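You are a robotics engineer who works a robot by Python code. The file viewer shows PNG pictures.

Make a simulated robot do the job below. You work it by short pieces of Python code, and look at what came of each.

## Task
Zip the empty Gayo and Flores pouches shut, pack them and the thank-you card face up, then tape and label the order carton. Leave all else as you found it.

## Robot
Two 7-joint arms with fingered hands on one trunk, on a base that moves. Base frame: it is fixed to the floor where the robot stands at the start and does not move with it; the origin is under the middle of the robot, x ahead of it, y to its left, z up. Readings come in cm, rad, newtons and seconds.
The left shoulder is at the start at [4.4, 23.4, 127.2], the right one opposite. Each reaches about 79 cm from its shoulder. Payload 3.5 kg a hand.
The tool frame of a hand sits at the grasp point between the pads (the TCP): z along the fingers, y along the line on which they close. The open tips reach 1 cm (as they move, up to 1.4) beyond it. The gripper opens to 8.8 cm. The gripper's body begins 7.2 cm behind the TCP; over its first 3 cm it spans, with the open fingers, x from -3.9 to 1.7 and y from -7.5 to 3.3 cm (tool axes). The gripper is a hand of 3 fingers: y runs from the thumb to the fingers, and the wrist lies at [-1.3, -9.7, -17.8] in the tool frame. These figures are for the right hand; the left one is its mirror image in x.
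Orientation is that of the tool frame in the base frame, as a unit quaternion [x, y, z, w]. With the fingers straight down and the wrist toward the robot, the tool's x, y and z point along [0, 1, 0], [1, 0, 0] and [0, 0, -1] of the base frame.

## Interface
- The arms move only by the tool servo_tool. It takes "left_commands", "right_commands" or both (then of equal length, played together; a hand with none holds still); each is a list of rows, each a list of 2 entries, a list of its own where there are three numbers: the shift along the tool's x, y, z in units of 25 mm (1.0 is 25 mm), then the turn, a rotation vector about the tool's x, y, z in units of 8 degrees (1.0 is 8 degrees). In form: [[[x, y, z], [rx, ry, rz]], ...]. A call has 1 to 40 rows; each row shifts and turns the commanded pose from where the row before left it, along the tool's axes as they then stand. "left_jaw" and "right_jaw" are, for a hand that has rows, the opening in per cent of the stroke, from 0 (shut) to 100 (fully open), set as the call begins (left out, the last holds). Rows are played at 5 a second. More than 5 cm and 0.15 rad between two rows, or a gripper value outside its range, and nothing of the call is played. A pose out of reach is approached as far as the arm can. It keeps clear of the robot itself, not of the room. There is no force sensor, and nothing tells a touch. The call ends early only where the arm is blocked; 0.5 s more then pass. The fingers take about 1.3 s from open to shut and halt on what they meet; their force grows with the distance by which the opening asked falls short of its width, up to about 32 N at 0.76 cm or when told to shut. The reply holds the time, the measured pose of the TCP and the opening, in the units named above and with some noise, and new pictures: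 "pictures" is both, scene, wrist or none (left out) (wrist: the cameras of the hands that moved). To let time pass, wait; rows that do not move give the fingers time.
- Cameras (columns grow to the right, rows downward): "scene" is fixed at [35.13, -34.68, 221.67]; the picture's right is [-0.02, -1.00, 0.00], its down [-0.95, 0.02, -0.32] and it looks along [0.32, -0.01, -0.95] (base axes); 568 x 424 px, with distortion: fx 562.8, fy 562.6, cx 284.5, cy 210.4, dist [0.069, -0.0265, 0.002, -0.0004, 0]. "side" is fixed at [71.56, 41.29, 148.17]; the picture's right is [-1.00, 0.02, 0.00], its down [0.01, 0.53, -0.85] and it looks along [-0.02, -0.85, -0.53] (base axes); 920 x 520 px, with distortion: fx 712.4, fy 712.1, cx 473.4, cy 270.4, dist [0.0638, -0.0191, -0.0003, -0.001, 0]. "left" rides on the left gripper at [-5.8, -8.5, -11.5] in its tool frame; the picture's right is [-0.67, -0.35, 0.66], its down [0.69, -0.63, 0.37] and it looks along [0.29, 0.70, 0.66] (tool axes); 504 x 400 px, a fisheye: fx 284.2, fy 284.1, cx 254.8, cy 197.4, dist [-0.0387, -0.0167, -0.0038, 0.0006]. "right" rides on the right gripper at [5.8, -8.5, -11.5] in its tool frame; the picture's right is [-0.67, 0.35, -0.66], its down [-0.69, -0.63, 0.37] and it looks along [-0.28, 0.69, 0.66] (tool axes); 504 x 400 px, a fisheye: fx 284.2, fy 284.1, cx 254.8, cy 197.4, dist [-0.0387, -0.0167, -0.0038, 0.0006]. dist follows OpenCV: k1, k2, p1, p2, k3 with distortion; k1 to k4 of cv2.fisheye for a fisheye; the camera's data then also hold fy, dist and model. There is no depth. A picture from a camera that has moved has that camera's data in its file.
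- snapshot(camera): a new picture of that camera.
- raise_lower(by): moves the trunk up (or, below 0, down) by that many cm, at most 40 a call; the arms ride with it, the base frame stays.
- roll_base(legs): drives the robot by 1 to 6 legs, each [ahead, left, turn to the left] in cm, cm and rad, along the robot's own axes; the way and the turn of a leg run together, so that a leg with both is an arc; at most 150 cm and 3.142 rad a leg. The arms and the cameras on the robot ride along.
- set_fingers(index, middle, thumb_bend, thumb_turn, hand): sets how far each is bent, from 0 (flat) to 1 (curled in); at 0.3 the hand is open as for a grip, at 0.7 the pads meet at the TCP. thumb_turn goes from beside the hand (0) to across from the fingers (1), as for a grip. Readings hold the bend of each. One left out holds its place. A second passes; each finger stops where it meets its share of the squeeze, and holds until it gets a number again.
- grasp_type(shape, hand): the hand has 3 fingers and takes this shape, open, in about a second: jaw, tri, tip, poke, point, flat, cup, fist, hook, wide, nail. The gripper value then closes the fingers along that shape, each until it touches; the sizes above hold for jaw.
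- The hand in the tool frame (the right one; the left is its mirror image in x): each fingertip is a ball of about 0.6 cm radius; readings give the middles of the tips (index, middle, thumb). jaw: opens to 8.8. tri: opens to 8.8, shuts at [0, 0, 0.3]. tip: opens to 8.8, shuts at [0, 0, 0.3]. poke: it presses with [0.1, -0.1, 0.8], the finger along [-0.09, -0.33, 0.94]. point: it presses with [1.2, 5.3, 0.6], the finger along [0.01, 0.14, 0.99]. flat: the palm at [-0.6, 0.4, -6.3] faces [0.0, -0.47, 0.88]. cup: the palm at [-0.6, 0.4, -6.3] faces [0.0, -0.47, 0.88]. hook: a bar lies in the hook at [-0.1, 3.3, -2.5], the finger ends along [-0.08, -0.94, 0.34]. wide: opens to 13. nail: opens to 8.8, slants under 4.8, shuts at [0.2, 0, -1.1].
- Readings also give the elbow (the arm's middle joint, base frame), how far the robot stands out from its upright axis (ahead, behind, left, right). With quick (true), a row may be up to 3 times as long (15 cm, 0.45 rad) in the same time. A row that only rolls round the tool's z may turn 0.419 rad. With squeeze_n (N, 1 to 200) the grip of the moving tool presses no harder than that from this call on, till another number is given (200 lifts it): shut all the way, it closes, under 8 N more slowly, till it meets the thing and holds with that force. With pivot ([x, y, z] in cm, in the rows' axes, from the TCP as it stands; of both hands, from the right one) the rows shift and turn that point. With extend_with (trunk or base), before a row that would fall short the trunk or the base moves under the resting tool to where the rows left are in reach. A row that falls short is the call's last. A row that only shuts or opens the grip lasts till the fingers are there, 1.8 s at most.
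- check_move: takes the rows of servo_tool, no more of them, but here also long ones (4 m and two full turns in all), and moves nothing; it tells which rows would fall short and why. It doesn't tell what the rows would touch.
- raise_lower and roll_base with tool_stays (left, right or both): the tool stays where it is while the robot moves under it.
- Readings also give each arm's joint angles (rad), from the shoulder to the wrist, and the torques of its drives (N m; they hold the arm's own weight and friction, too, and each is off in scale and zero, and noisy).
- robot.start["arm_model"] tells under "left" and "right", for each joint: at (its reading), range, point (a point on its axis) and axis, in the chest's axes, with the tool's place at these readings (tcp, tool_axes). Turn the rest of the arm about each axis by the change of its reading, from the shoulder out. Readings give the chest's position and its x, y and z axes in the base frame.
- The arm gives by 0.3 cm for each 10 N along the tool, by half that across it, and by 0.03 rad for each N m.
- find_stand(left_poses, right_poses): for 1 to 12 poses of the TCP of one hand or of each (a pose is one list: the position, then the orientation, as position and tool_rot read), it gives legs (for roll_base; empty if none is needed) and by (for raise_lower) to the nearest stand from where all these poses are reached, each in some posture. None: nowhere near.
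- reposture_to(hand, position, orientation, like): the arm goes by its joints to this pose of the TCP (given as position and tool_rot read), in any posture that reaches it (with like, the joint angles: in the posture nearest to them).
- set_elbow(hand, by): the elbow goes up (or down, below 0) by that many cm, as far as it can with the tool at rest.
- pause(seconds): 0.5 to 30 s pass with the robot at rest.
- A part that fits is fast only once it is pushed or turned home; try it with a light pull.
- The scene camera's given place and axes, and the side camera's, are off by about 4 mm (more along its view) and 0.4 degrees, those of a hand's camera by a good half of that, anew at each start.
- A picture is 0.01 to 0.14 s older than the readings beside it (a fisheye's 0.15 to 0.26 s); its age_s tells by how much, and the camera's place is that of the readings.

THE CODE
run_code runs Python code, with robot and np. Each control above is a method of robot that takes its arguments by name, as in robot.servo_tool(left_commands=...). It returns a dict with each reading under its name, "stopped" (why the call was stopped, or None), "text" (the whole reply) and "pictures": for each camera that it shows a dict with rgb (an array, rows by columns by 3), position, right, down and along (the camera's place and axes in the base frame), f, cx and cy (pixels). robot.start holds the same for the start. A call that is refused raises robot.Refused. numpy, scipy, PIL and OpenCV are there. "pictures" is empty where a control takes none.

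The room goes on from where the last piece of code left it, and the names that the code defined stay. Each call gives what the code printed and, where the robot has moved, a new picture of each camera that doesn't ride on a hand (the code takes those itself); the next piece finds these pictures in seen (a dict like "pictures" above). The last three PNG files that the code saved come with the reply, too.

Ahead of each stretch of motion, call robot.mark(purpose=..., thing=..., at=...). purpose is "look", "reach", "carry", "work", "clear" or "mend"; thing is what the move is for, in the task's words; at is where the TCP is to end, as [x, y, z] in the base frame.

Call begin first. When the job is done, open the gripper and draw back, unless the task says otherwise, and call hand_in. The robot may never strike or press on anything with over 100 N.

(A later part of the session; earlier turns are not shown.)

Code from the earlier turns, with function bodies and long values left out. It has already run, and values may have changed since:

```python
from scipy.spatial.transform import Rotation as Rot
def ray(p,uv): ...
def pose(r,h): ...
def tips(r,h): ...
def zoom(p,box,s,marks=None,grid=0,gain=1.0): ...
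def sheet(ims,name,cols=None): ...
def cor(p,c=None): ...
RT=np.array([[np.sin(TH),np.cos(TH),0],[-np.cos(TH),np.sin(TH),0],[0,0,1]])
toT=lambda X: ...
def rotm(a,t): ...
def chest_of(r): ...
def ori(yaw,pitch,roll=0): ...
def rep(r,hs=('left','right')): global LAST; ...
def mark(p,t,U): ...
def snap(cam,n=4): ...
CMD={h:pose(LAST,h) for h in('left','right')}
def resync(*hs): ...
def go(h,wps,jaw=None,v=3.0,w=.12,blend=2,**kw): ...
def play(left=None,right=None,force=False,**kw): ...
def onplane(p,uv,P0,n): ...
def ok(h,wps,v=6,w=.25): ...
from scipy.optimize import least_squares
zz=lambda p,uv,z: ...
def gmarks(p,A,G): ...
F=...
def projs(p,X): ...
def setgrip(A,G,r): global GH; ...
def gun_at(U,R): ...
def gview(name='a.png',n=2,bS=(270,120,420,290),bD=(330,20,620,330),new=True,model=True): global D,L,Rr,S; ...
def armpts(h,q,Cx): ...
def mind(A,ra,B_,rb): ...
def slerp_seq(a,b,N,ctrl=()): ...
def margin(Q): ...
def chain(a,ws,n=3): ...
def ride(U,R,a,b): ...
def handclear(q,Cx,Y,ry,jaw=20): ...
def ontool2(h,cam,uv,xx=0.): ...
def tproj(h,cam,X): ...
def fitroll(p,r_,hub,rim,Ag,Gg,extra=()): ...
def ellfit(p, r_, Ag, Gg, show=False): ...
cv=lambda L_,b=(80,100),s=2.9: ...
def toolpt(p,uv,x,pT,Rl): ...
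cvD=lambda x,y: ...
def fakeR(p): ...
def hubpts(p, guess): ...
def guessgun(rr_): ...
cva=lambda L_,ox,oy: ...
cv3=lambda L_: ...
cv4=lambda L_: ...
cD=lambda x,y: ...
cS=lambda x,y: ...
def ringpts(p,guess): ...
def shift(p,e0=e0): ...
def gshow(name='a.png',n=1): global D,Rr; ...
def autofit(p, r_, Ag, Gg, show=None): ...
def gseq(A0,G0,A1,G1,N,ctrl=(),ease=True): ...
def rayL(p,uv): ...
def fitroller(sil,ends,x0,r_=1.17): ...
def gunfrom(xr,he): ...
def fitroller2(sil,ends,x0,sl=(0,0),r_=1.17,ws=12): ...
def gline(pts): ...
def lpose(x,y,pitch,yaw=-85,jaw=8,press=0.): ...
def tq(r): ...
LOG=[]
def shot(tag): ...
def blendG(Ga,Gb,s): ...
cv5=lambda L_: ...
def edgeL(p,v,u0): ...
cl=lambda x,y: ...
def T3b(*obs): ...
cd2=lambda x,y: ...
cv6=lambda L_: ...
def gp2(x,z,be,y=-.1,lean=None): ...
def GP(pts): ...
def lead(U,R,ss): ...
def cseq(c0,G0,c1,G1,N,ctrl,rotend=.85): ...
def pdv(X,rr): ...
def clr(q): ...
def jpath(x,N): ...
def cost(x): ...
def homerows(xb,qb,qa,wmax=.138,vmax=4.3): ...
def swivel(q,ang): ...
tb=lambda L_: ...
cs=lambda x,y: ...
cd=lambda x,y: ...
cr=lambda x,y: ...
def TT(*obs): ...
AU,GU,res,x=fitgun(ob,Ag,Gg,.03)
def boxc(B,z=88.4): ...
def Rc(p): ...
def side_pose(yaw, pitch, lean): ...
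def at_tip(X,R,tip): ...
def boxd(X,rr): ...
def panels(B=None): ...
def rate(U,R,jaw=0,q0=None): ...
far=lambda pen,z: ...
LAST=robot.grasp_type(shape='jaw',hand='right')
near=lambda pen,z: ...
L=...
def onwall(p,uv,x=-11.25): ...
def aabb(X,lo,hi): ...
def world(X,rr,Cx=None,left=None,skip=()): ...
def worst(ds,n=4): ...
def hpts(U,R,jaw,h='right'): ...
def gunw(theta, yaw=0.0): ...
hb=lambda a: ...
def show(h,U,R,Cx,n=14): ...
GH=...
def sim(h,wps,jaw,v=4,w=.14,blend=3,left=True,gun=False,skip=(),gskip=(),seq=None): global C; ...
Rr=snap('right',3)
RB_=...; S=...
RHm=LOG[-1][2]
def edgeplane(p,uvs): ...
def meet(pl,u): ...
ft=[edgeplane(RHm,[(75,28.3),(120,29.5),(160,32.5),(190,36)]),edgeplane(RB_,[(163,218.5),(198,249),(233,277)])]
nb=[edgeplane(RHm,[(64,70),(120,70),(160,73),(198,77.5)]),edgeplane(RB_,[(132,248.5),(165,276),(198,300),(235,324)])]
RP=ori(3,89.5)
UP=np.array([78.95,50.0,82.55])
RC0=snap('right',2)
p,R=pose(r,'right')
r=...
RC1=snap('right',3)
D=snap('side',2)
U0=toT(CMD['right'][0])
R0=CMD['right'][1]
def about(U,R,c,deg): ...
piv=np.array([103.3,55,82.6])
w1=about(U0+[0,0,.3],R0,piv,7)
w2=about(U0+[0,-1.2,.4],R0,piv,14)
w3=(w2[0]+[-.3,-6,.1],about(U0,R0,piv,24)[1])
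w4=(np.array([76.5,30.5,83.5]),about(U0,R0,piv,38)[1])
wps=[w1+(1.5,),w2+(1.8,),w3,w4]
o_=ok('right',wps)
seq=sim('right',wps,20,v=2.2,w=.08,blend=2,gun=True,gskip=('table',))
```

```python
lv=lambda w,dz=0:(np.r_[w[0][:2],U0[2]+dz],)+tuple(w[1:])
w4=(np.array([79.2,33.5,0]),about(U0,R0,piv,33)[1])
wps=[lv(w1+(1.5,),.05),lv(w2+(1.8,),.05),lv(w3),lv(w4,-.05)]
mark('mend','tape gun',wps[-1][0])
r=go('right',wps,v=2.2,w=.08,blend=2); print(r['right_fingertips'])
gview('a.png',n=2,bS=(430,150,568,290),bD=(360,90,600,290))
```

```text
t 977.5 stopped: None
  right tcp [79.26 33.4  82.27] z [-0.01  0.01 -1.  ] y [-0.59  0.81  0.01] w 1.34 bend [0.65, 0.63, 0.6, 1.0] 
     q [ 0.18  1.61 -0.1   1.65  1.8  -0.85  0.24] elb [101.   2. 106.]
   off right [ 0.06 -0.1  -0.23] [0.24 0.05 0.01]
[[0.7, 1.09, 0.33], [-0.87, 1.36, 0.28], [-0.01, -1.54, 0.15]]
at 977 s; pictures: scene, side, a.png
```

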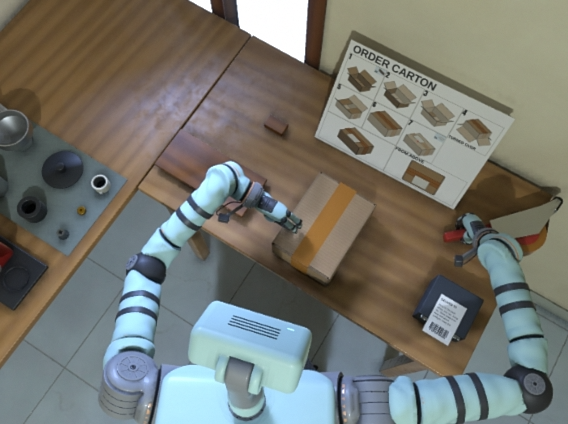

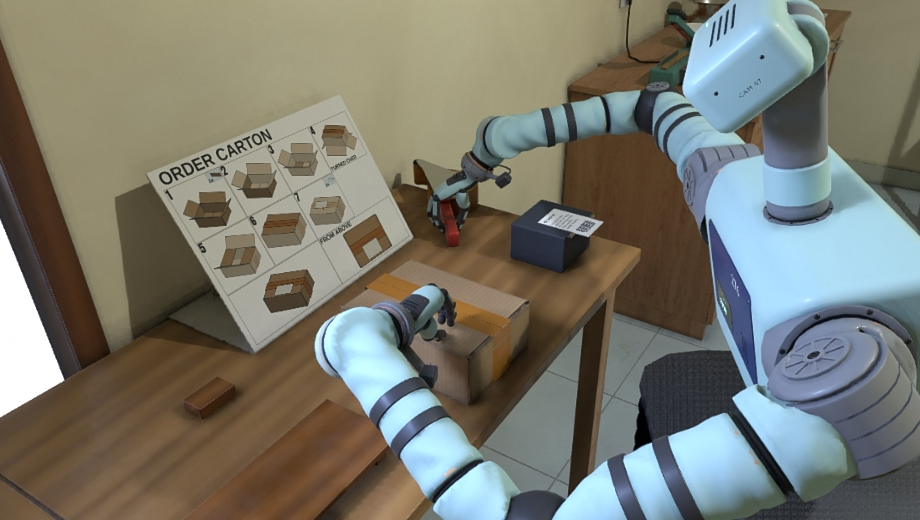

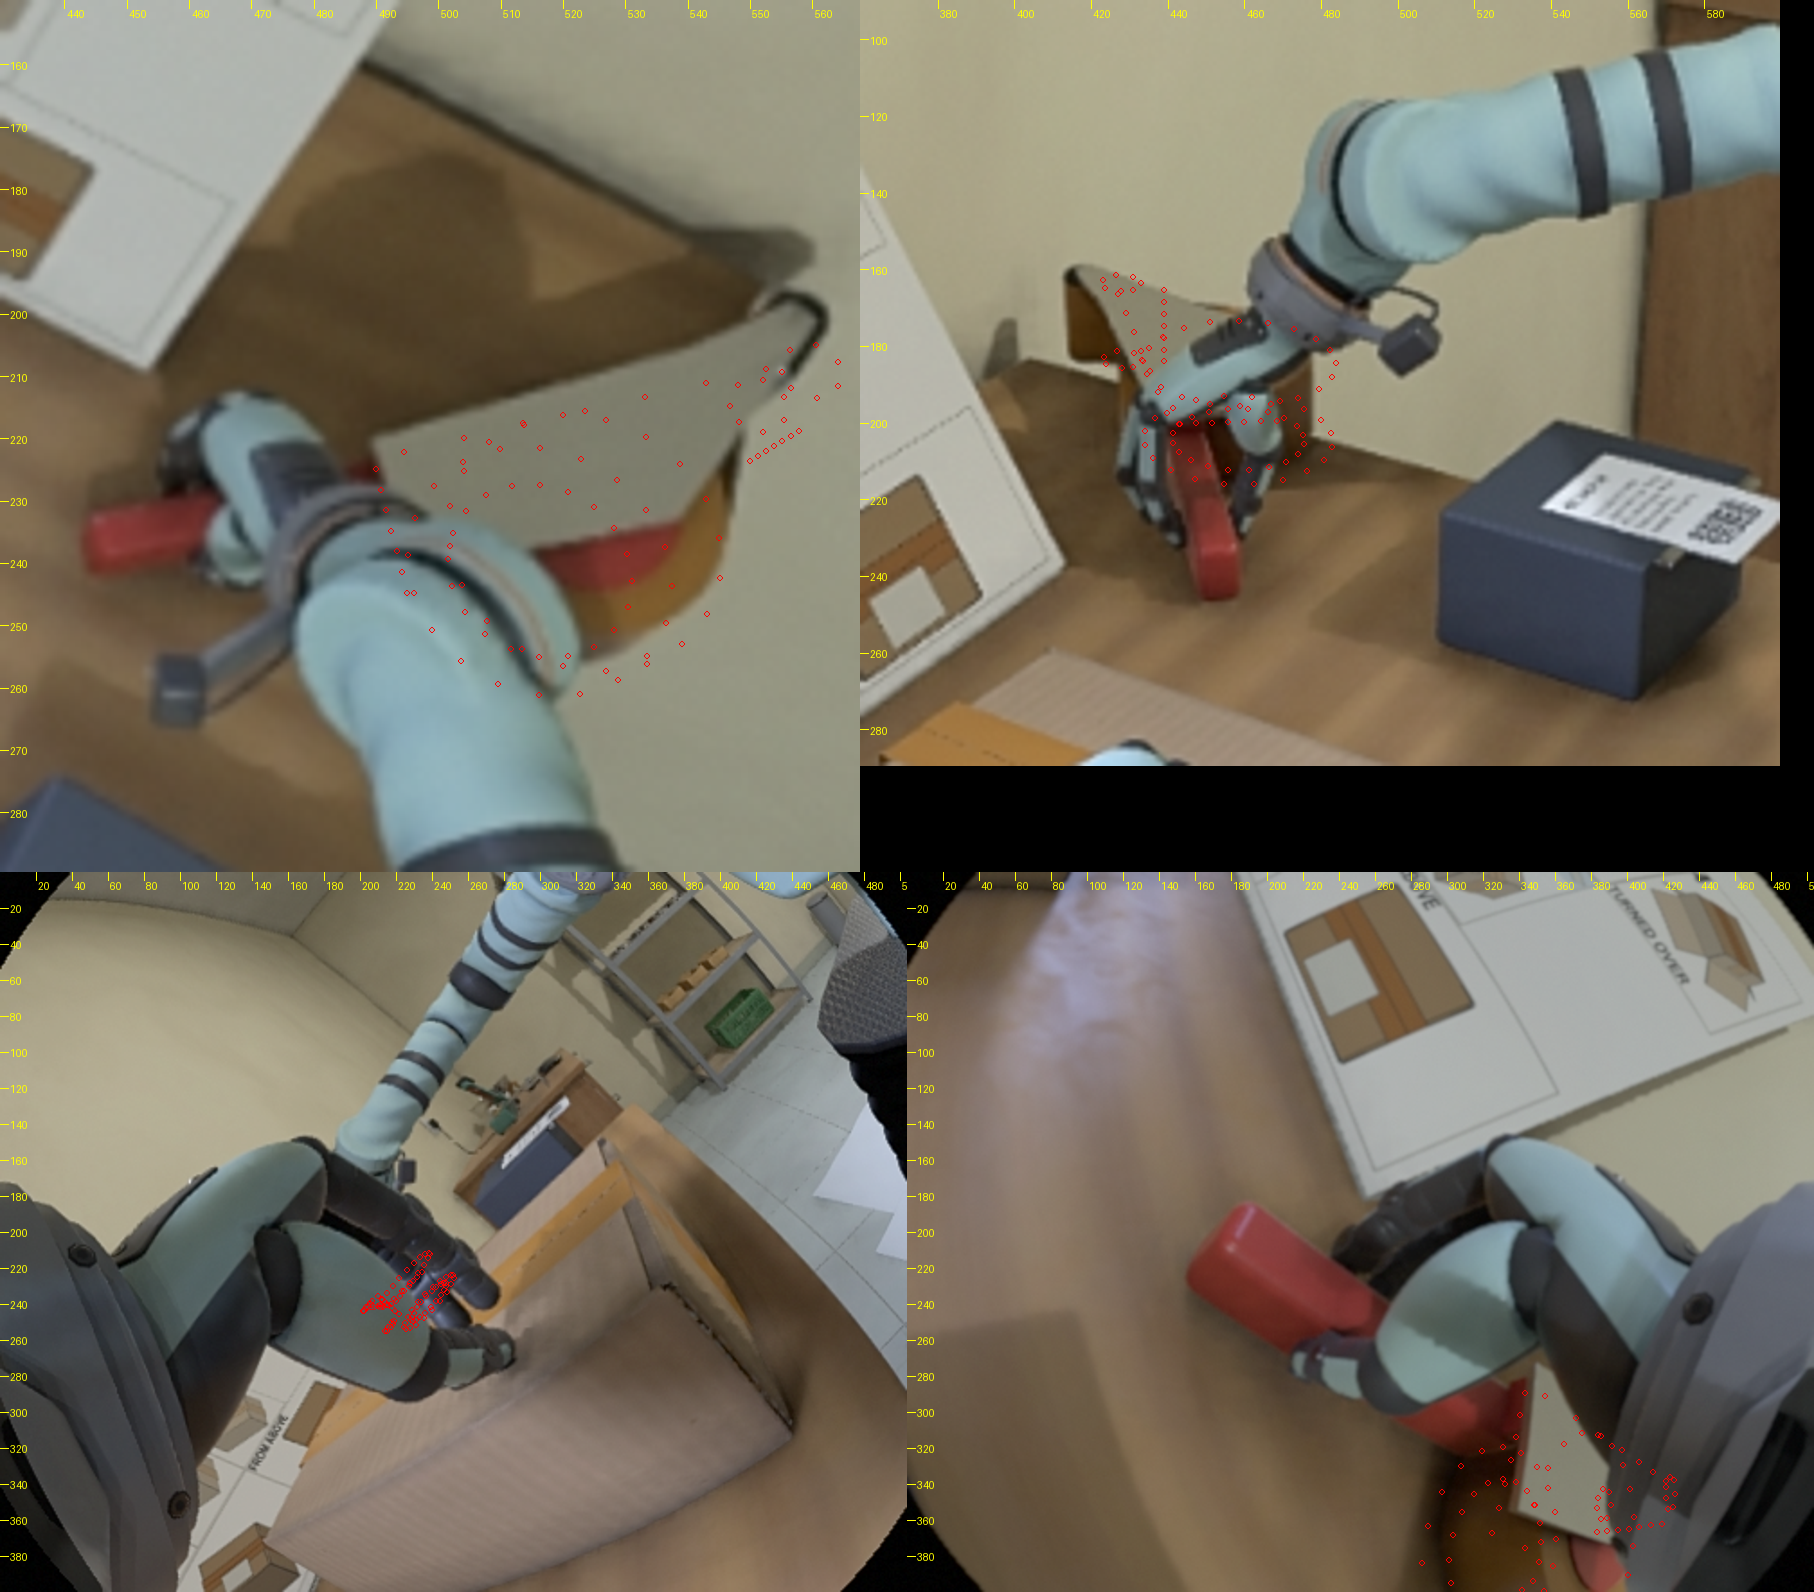

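```python
wps=[(np.array([76.5,30.3,82.8]),ori(38,90),2.),(np.array([73.5,27.2,87.5]),ori(39,90)),(np.array([72,25.5,93.5]),ori(39,90))]
o_=ok('right',wps+[(np.array([70,24,109.]),ori(39,90))]); print(o_); seq=sim('right',wps,20,v=2.2,w=.08,blend=2)
mark('mend','tape gun',wps[-1][0])
r=go('right',wps,v=2.2,w=.08,blend=2); print(r['right_fingertips'])
gview('b.png',n=2,bS=(410,150,568,308),bD=(360,60,600,290),model=False)
```

```text
(True, [1, 3, 5, 8], 'every row is in reach')
rows 10 err 0.00 margin [1.04 0.81 2.11 0.52 1.01 1.71 2.34] end q [-0.1   1.73  0.45  2.    1.86 -1.15  0.67] max dq 0.13
 hand [('table', (1.7, 2, 0)), ('sign', (4.8, 7, 0)), ('disp', (5.7, 17, 1)), ('label', (7.5, 17, 1))]
 arm [('disp', (9.3, 7, 0)), ('label', (10.2, 6, 0)), ('table', (15.8, 8, 0))]
t 979.9 stopped: None
  right tcp [72.02 25.33 93.54] z [ 0.  0. -1.] y [-0.63  0.78  0.  ] w 1.39 bend [0.65, 0.67, 0.6, 0.99] 
     q [-0.17  1.73  0.55  2.01  1.87 -1.17  0.68] elb [101.  -0. 110.]
   off right [ 0.02 -0.17  0.04] [-0.   -0.   -0.07]
[[0.33, 1.11, 0.26], [-0.78, 1.11, 0.2], [0.39, -1.7, 0.2]]
at 980 s; pictures: scene, side, b.png
```

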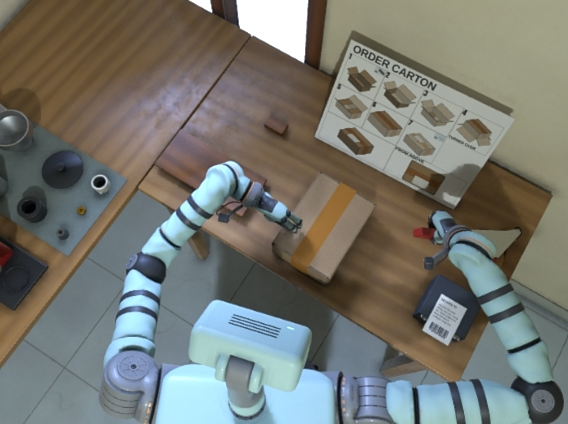

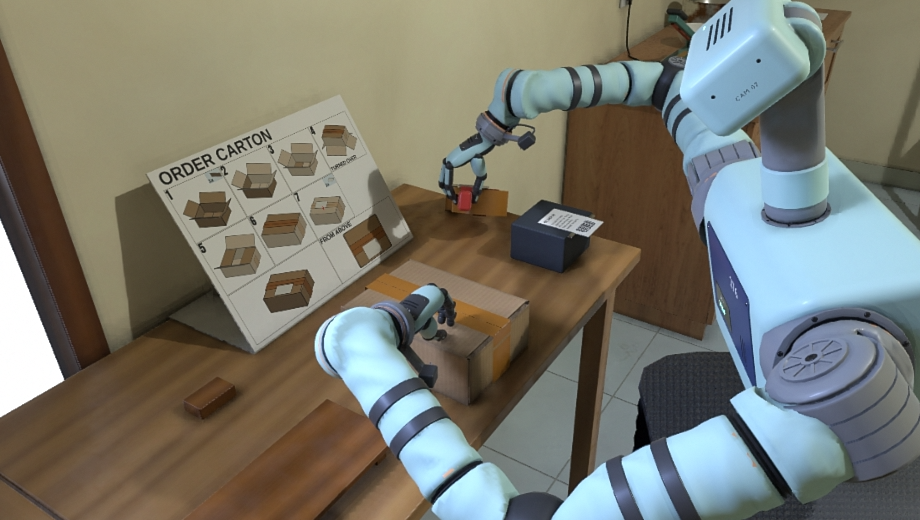

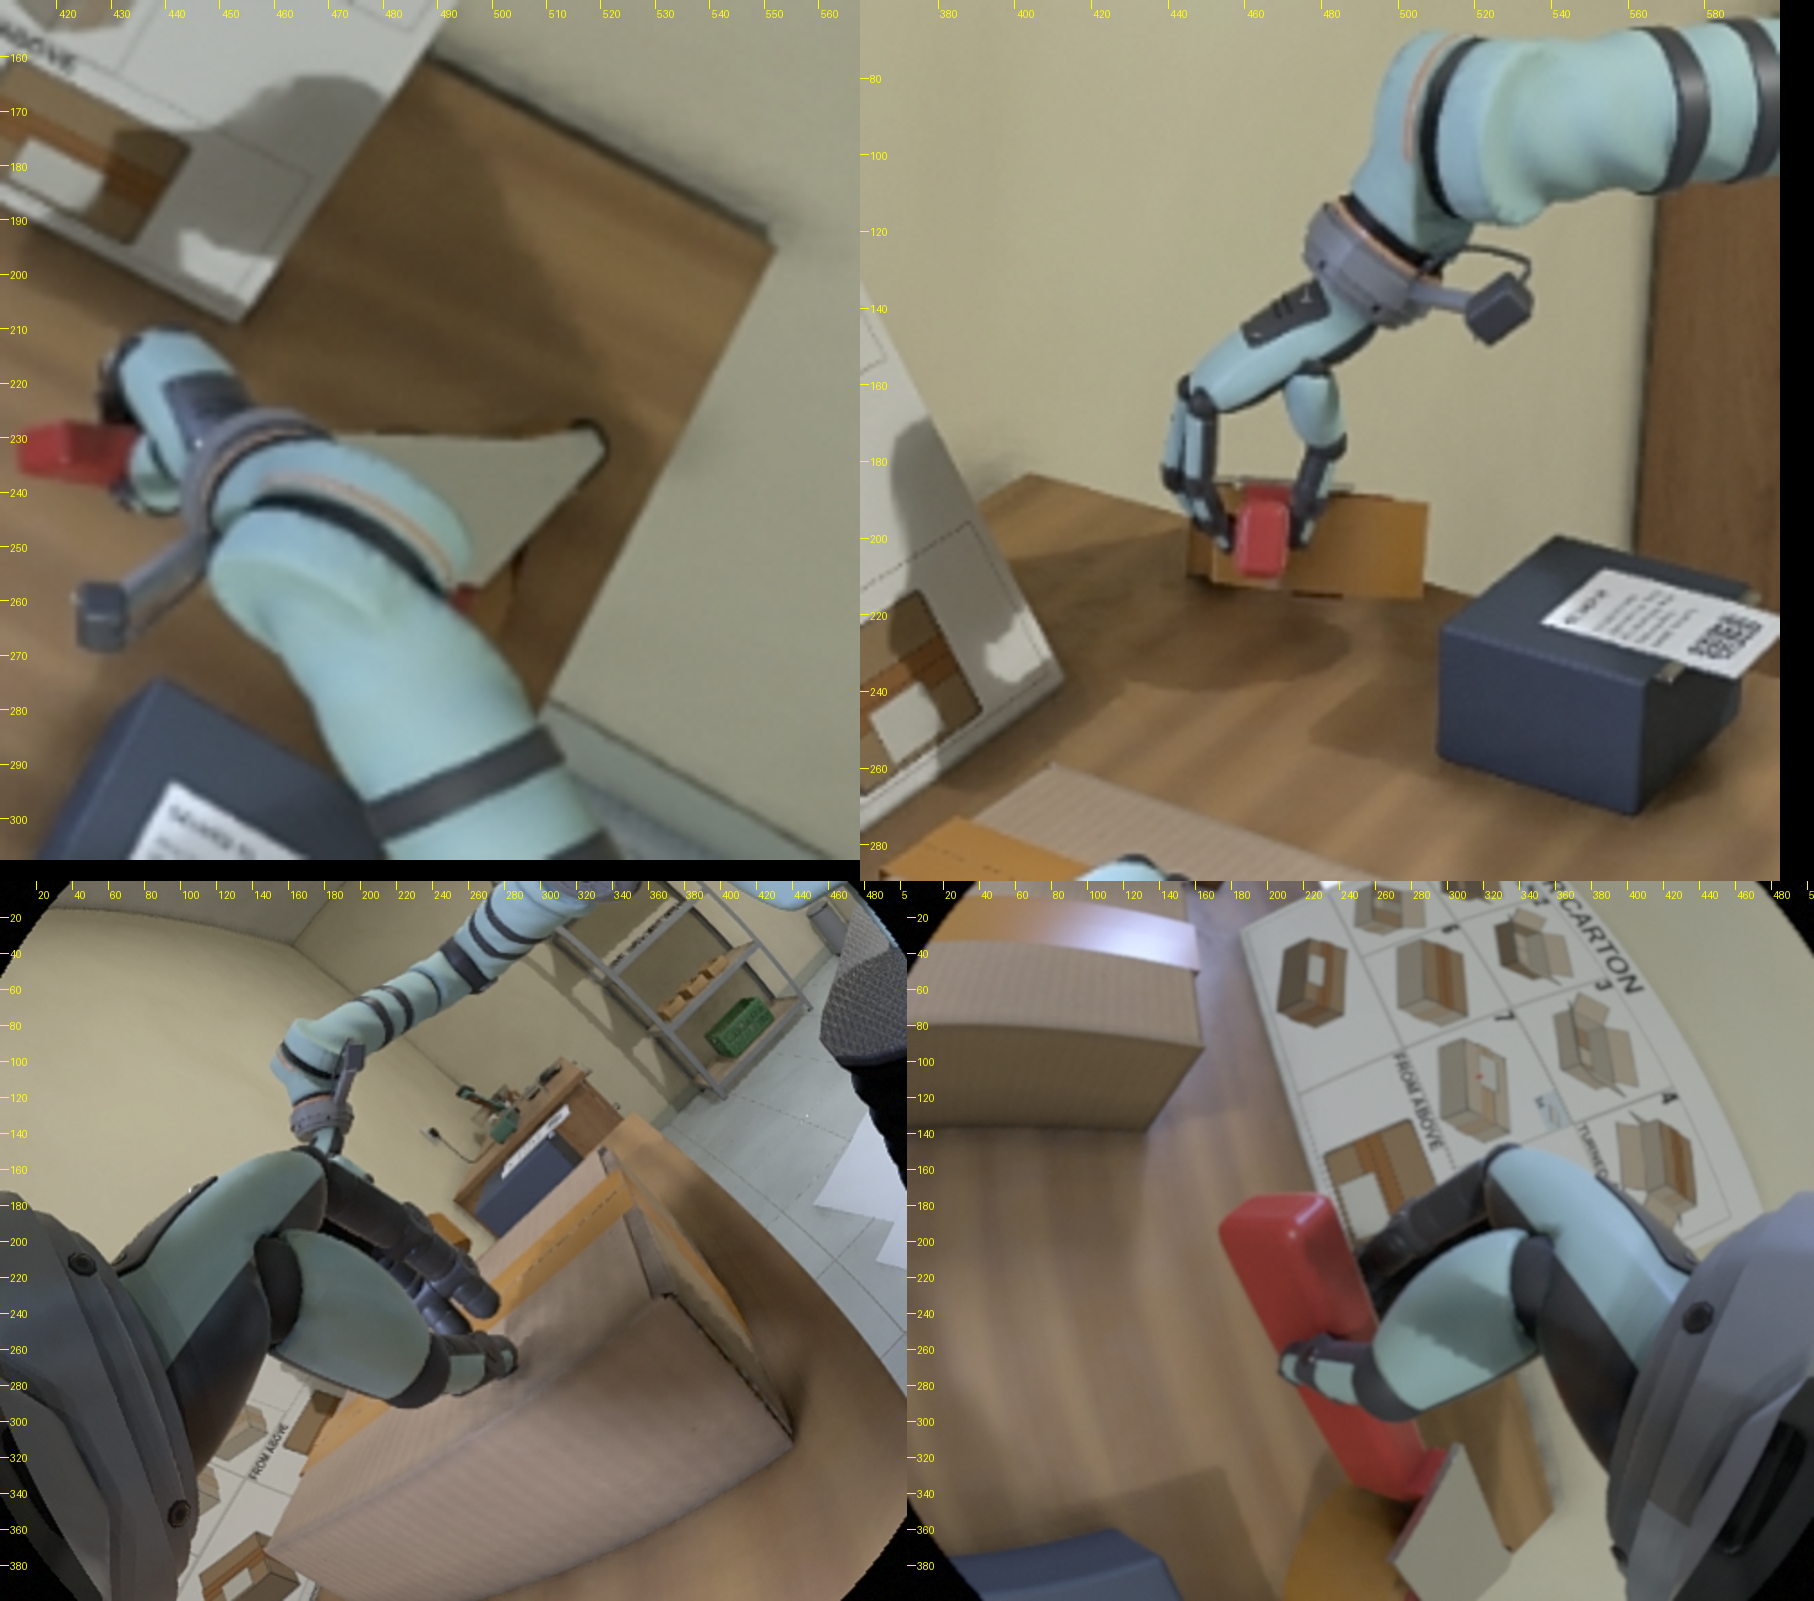

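```python
print(zz(S,(516.5,230.5),84.8))
def gfit(obs,A0,G0,pinch=None,wp=.05):
    def mk(x):
        G=Rot.from_rotvec(x[3:]/10).as_matrix()@G0; return A0+G0@[20,1,0]+x[:3]-G@[20,1,0],G
    def f(x):
        A,G=mk(x); o=[]
        for p,uv,k,*w in obs:
            X=np.array(F[k] if isinstance(k,str) else k,float); q=projs(p,A+np.atleast_2d(X)@G.T); w=w[0] if w else 1.
            if len(q)==1: o+=list(w*(q[0]-uv))
            else:
                d=np.linalg.norm(q-uv,axis=1); i=min(max(d.argmin(),1),len(q)-2); t=q[i+1]-q[i-1]; t/=np.linalg.norm(t); e=np.array(uv)-q[i]; o.append(w*(t[0]*e[1]-t[1]*e[0]))
        if pinch is not None:
            l=(pinch-A)@G; o.append(8*(l[1]-hb(l[0])))
        return np.r_[o,wp*x]
    s=least_squares(f,np.zeros(6)); return mk(s.x)+(s.fun[:-6].round(1),)
def pinchpt(r):
    t=np.array([toT(x) for x in tips(r,'right')]); return (t[0]+t[1])/4+t[2]/2
PP=pinchpt(LAST)
a_=PP-np.array([90,38,82.5]); a_/=np.linalg.norm(a_); b_=np.cross([0,0,1],a_); b_/=np.linalg.norm(b_); G0=np.c_[a_,b_,np.cross(a_,b_)]
A,G,res=gfit([(S,(516.5,230.5),(0,0,2.6)),(Rr,(306,313),'pc1'),(Rr,(270,376),'pc2'),(D,(487,186.5),'pc2',.5),(D,(464.5,200.5),(29.3,.55,0),.7),(S,(416,232),(29.3,.55,0),.5)],np.array([90,38,82.5]),G0,PP)
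print(A,G.round(2),res,'pinch in gun',((PP-A)@G).round(2),'heading',np.degrees(np.arctan2(-G[1,0],-G[0,0])),'elev',np.degrees(np.arcsin(G[2,0])))
```

```text
[90.14 40.03 84.8 ]
[88.99 39.77 82.47] [[-0.71  0.58  0.4 ]
 [-0.56 -0.81  0.18]
 [ 0.43 -0.09  0.9 ]] [-0.1 -1.  -0.4 -1.4 -0.3  2.4  0.4  0.3 -1.  -0.2  0.3 -0.8  1.3] pinch in gun [24.84  1.2   0.34] heading 37.99867189075749 elev 25.425310230943282
at 980 s; pictures: none, as the robot has not moved
```

```python
mark('mend','tape gun',toT(CMD['right'][0])+[0,0,11])
r=robot.raise_lower(by=11,tool_stays='left'); rep(r); print(r['right_fingertips'],r['trunk travel left (down, up)']); resync('right'); C=chest_of(LAST)
print('left off',(pose(LAST,'left')[0]-CMD['left'][0])@RT)
gview('c.png',n=2,bS=(410,150,568,308),bD=(360,20,620,290),model=False)
```

```text
t 982.3 stopped: None
  left tcp [42.64  9.67 89.85] z [ 0.57  0.05 -0.82] y [0.82 0.08 0.57] w 0.75 bend [0.67, 0.67, 0.66, 1.0] 
     q [ 1.06  0.18 -0.55  0.84  2.42 -1.74 -0.98] elb [ 25. -20. 101.]
  right tcp [ 72.11  25.55 104.35] z [ 0. -0. -1.] y [-0.63  0.78 -0.  ] w 1.38 bend [0.65, 0.64, 0.6, 1.0] 
     q [-0.41  2.2   0.29  1.83  2.11 -0.6   0.36] elb [ 96.  -2. 133.]
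[[0.33, 1.11, 0.26], [-0.89, 1.27, 0.38], [-0.21, -1.52, 0.21]] [-25.0, 20.5]
left off [0.05 0.19 0.38]
at 982 s; pictures: scene, side, c.png
```

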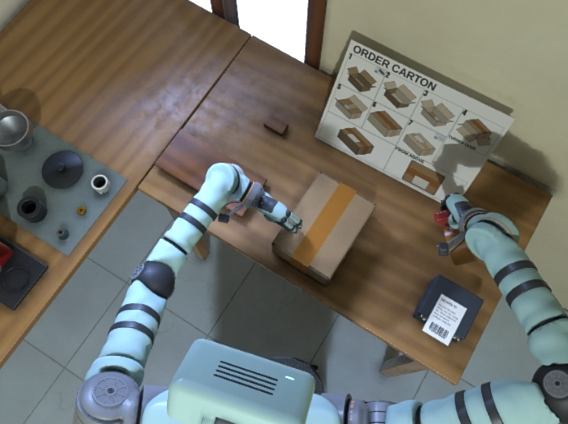

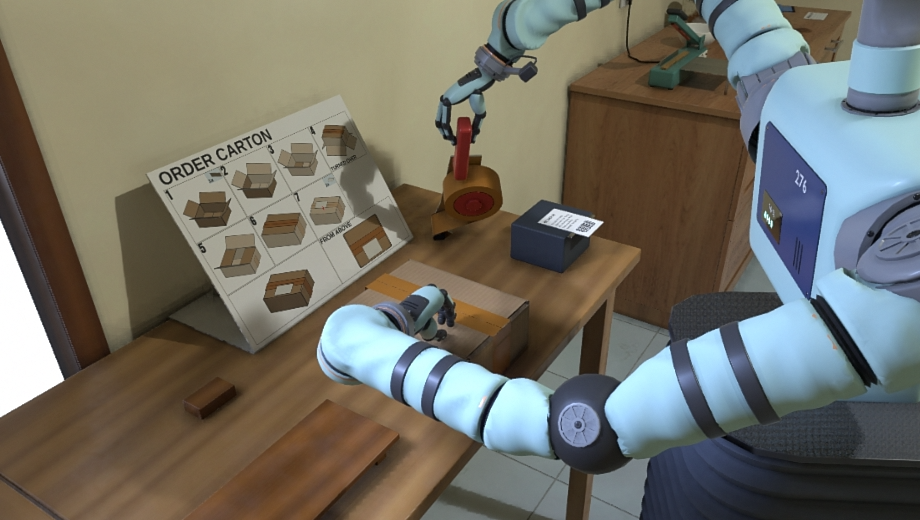

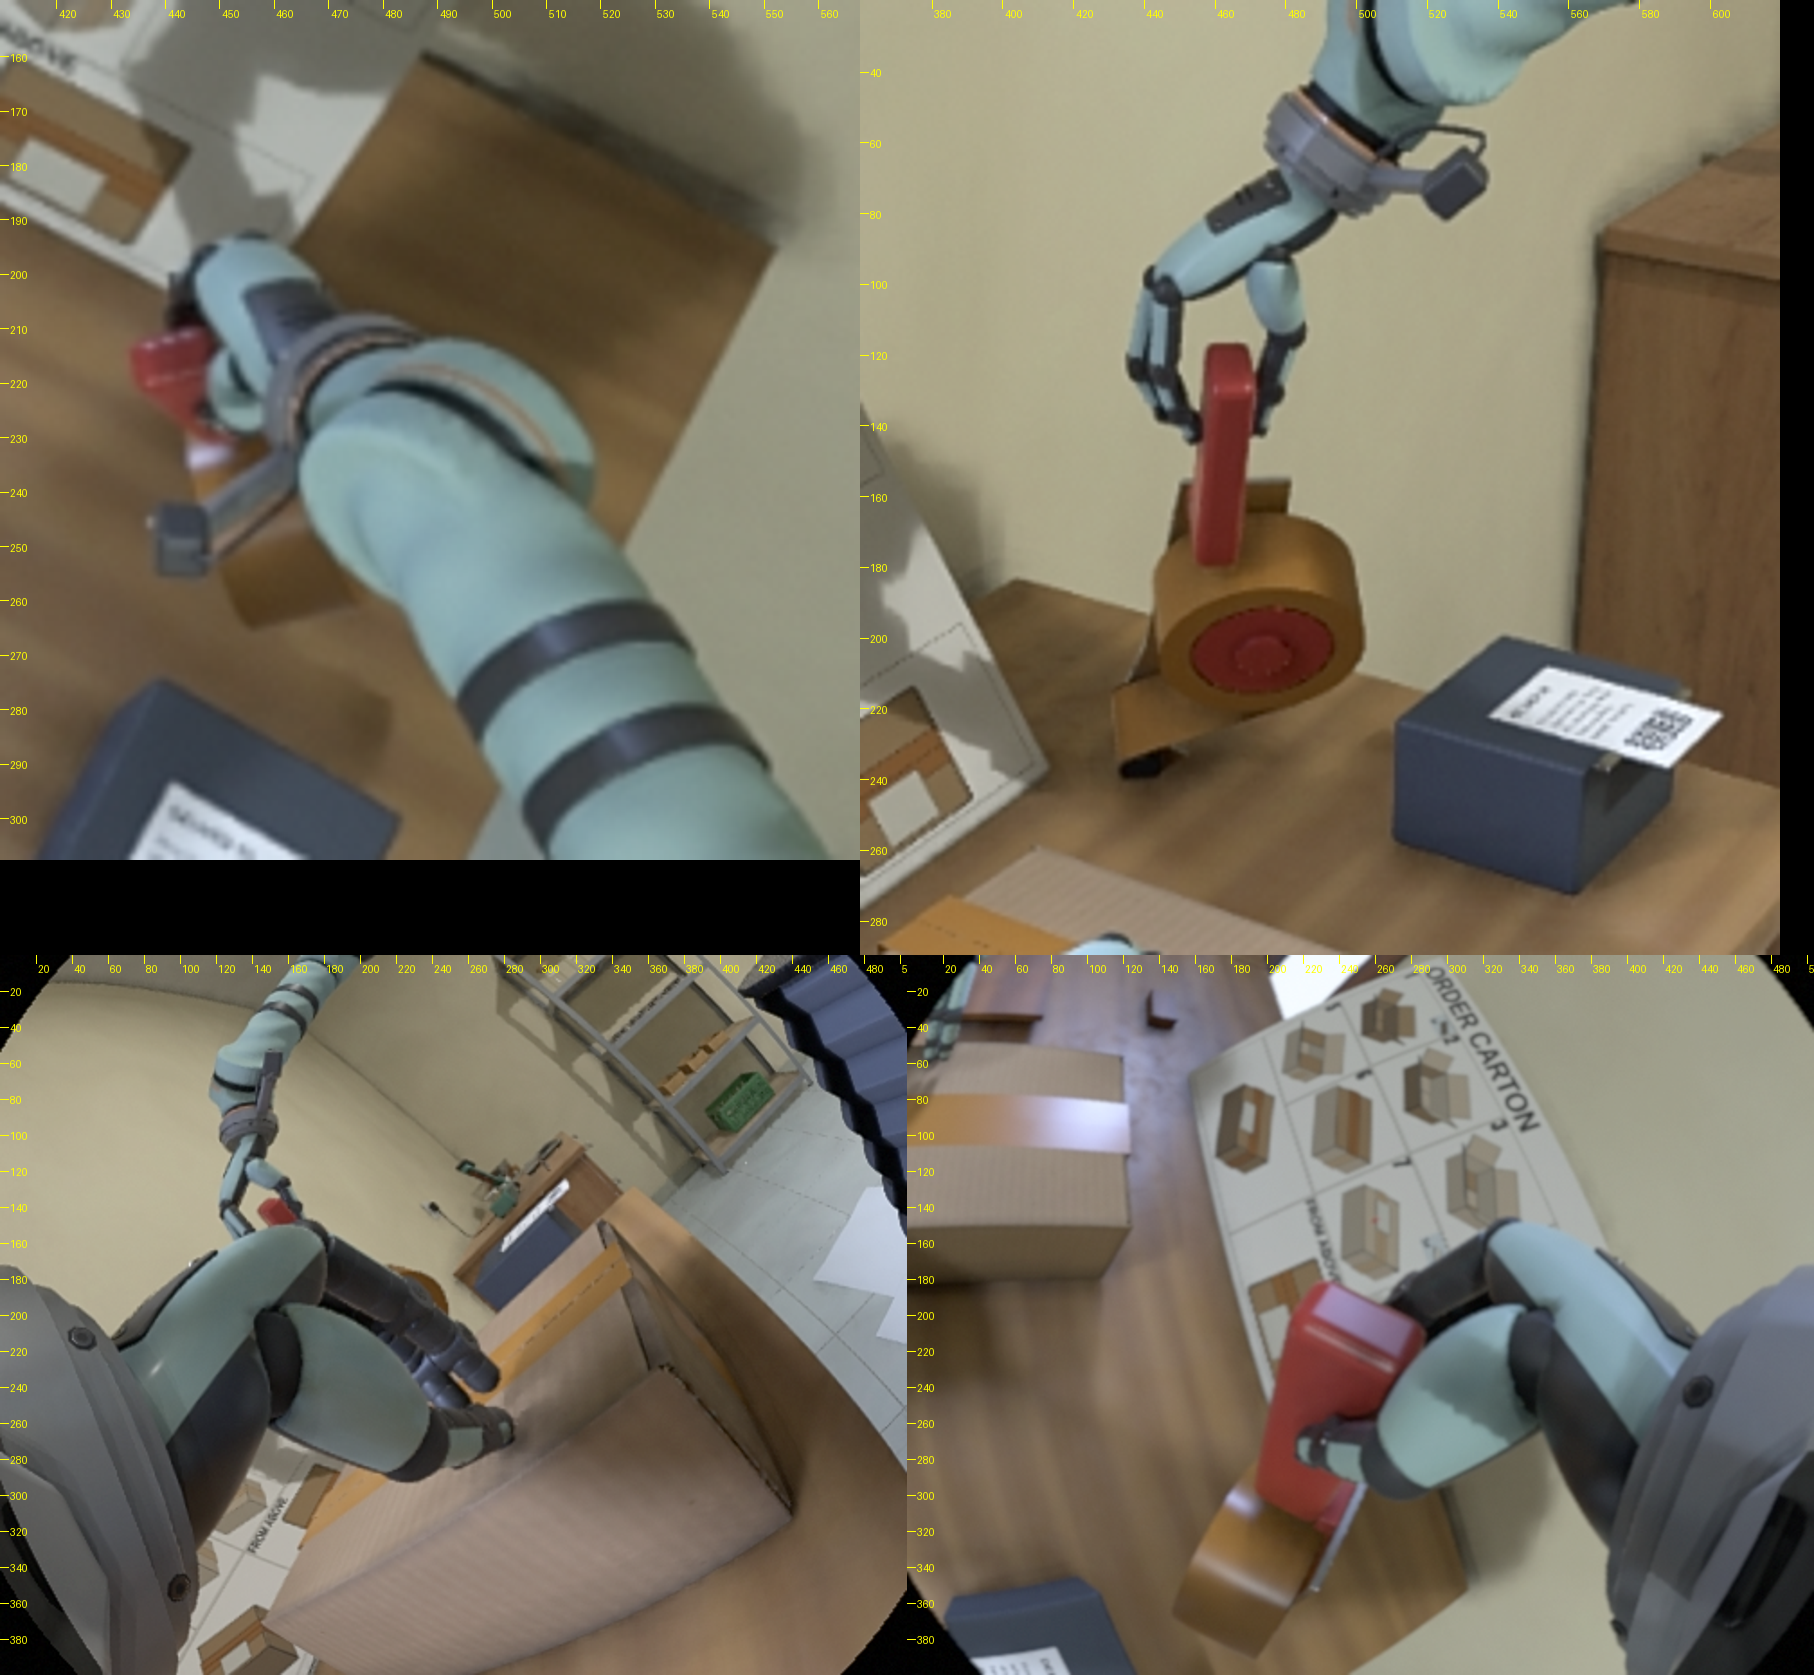

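```python
def leanR(yaw,psi):  # hand from above, its back tilted about the pinch axis; psi<90 leans toward tool +x
    return ori(yaw,90)@rotm([0,1,0],np.radians(psi-90))
print((RT.T@leanR(0,70))[:,2])
wps=[(np.array([71,25,107.5]),leanR(34,84)),(np.array([69,24,109.5]),leanR(25,84))]
o_=ok('right',wps); print(o_); seq=sim('right',wps,20,v=1.2,w=.06,blend=2)
if o_[0]:
    mark('mend','tape gun',wps[-1][0])
    r=go('right',wps,v=1.2,w=.06,blend=2); print(r['right_fingertips'])
    gview('d.png',n=2,bS=(390,150,548,308),bD=(360,0,620,290),model=False)
```

```text
[ 0.34  0.   -0.94]
(True, [1, 2], 'every row is in reach')
rows 8 err 0.00 margin [0.7  0.28 2.1  0.6  0.75 1.93 1.93] end q [-0.38  2.28  0.46  1.92  1.84 -0.93  1.07] max dq 0.12
 hand [('disp', (17.9, 2, 0)), ('label', (20.1, 2, 0)), ('box', (20.4, 0, 0)), ('sign', (21.1, 7, 0))]
 arm [('disp', (30.4, 8, 0)), ('label', (30.5, 8, 0)), ('wall', (33.8, 8, 0))]
t 984.4 stopped: None
  right tcp [ 68.94  23.89 109.75] z [ 0.1   0.05 -0.99] y [-0.42  0.91  0.  ] w 1.37 bend [0.66, 0.66, 0.61, 1.0] 
     q [-0.25  2.4   0.27  1.94  1.89 -0.79  1.02] elb [ 92.  -4. 138.]
   off right [-0.06 -0.11  0.25] [ 0.28 -0.14  0.14]
[[0.29, 1.07, 0.3], [-0.9, 1.16, 0.26], [-0.1, -1.35, 0.24]]
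at 984 s; pictures: scene, side, d.png
```

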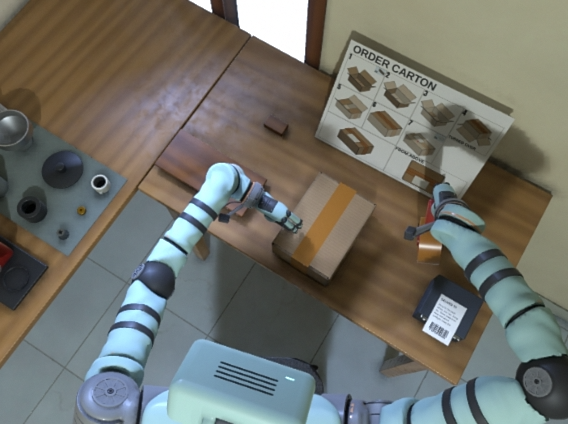

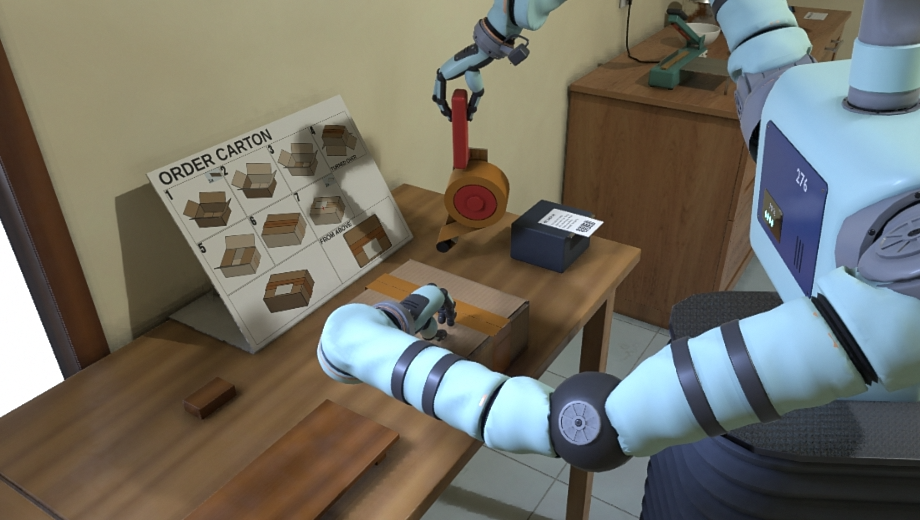

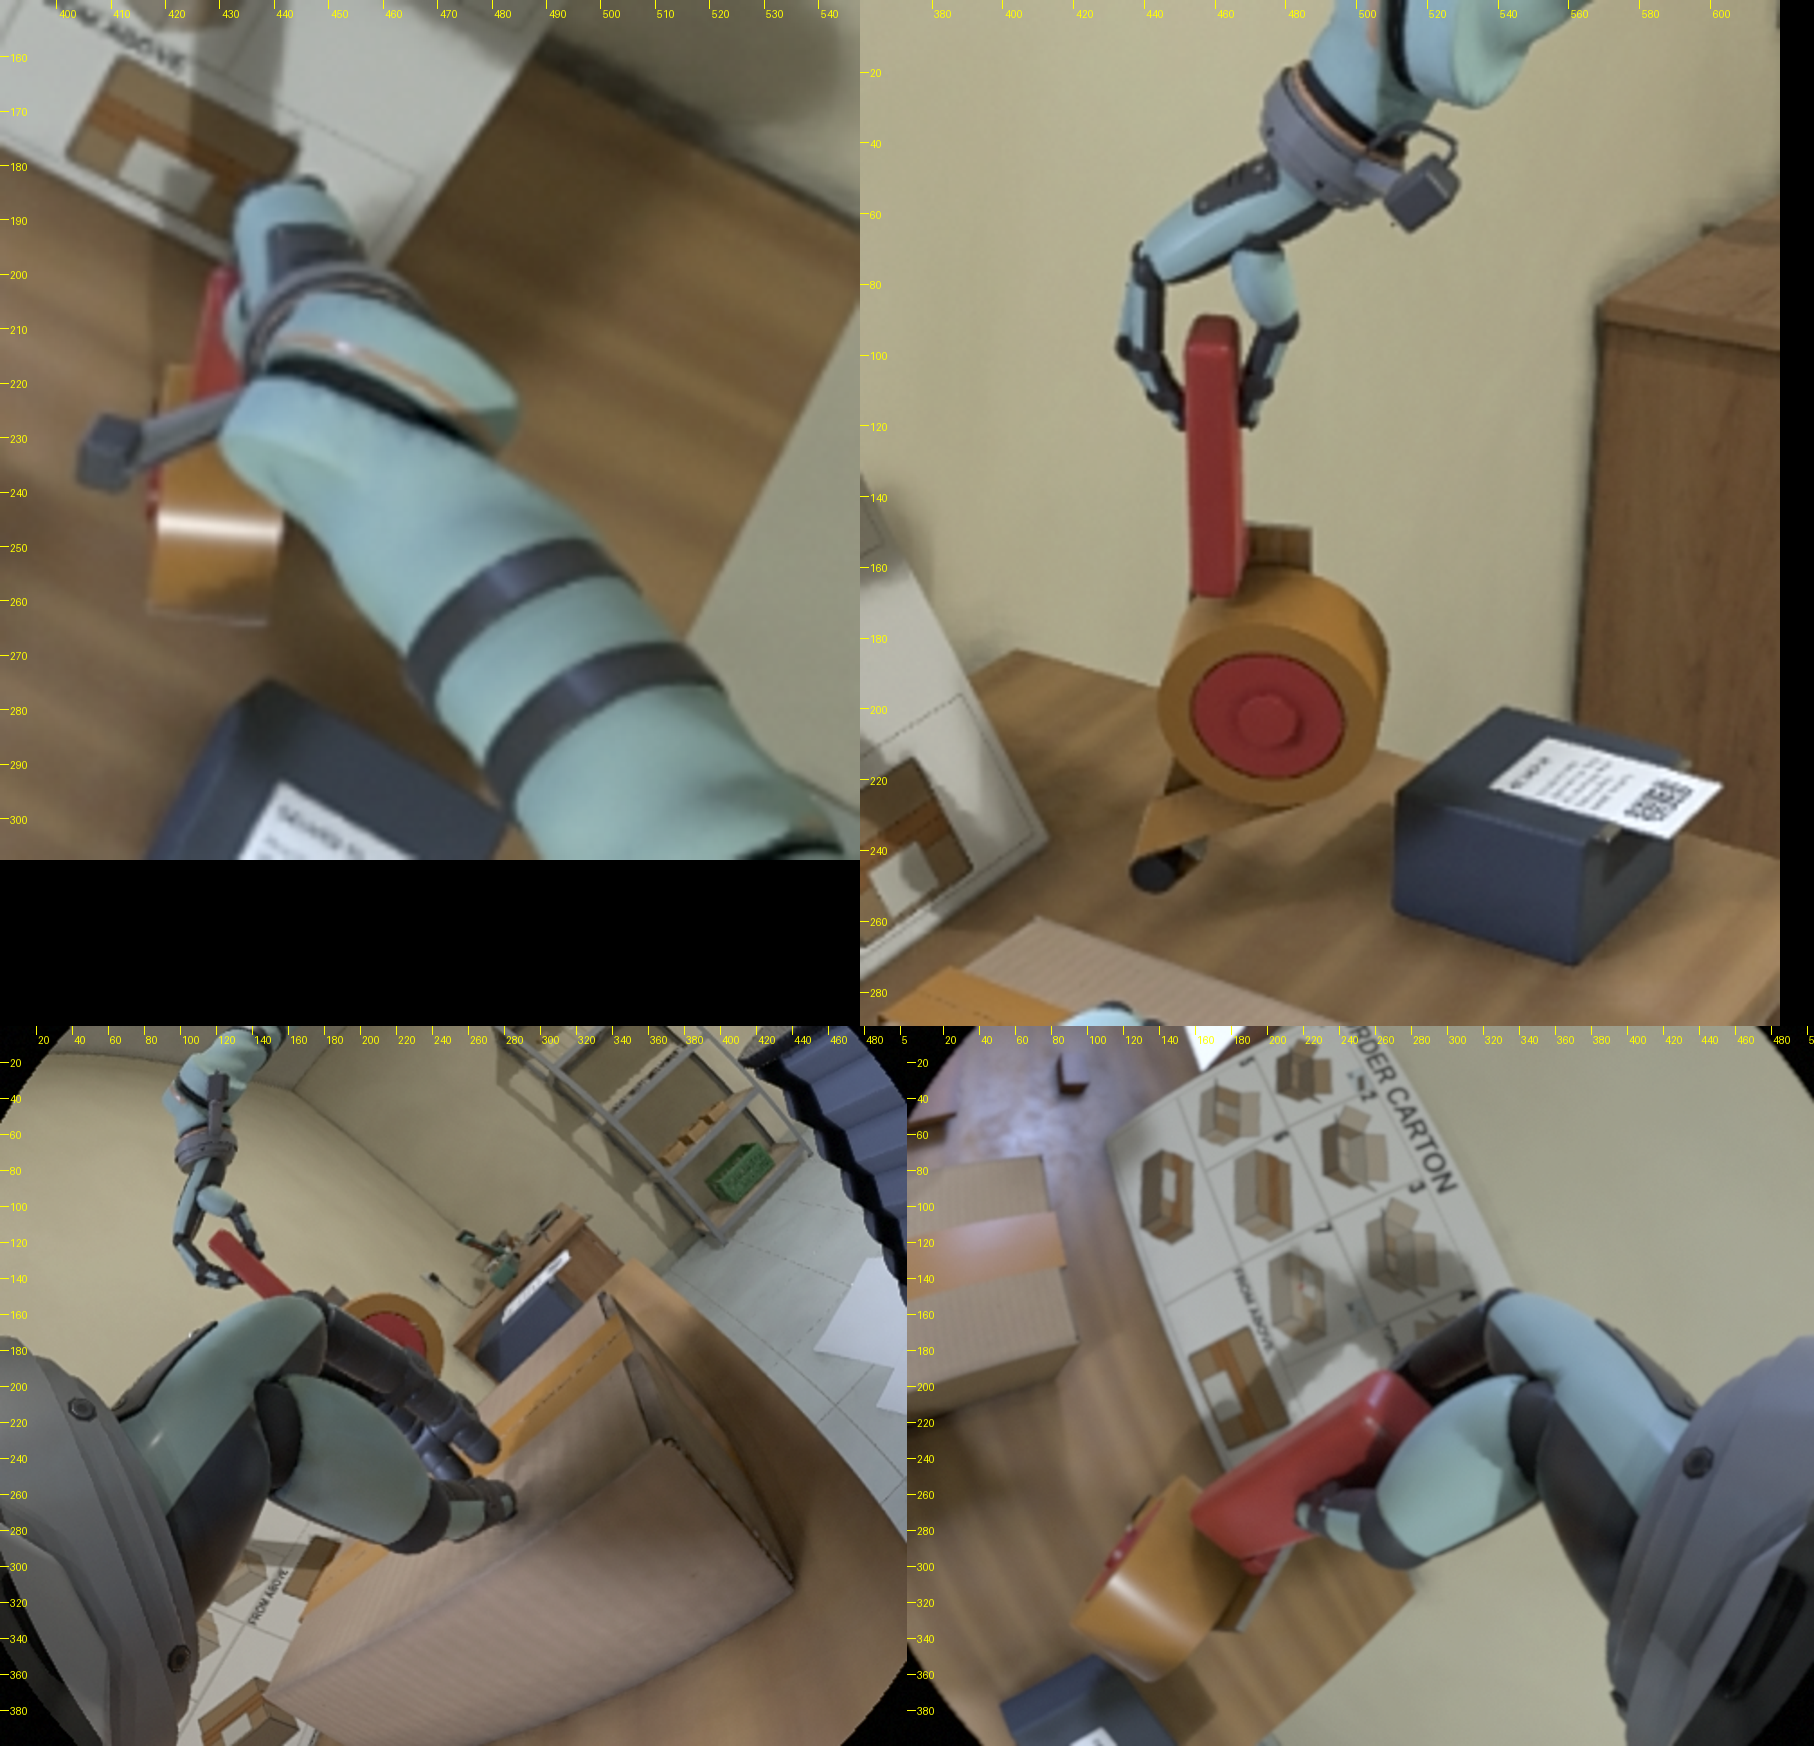

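```python
PP=pinchpt(LAST)
a_=np.array([0,0,1.]); b_=np.array([.42,-.91,0]); G0=np.c_[a_,b_,np.cross(a_,b_)]
A,G,res=gfit([(D,(442.5,246.5),'rt'),(D,(474.5,203),(11,5.15,-2.6)),(D,(487.3,148.3),'pc2'),(D,(458,98),(29.1,.55,-1.5),.7),(Rr,(186,336),'pc2'),(Rr,(212,291),'pc1',.3),(L,(216,177),(11,5.15,-2.4),.2)],PP-[0,0,24.8],G0,PP)
print(A,G.round(2),res,'pinch in gun',((PP-A)@G).round(2),'tilt c',np.degrees(np.arcsin(G[2,2])),'tilt b',np.degrees(np.arcsin(G[2,1])),'heading of c',np.degrees(np.arctan2(G[1,2],G[0,2])))
AH,GHg=A,G; setgrip(A,G,LAST); print(GH)
sheet([zoom(D,(400,70,540,270),5,grid=10,gain=1.4,marks=gmarks(D,A,G)[::2]),zoom(Rr,(70,170,320,400),4.3,grid=20,gain=1.4,marks=gmarks(Rr,A,G)[::2])],'a.png')
```

```text
[71.   28.93 84.68] [[-0.1   0.43  0.9 ]
 [-0.17 -0.9   0.41]
 [ 0.98 -0.11  0.16]] [-0.8  0.4  0.8 -0.7  0.2  0.5 -0.6  0.4 -0.6  1.5  1.9 -3.3 -0.6  1.   0.6] pinch in gun [25.38  1.06  0.29] tilt c 9.235165398538907 tilt b -6.262536144362796 heading of c 24.498444282934674
(array([-1.26,  3.61, 25.37]), array([[ 0.05,  0.  , -1.  ],
       [-0.11, -1.  , -0.01],
       [-0.99,  0.11, -0.05]]))
at 984 s; pictures: a.png
```

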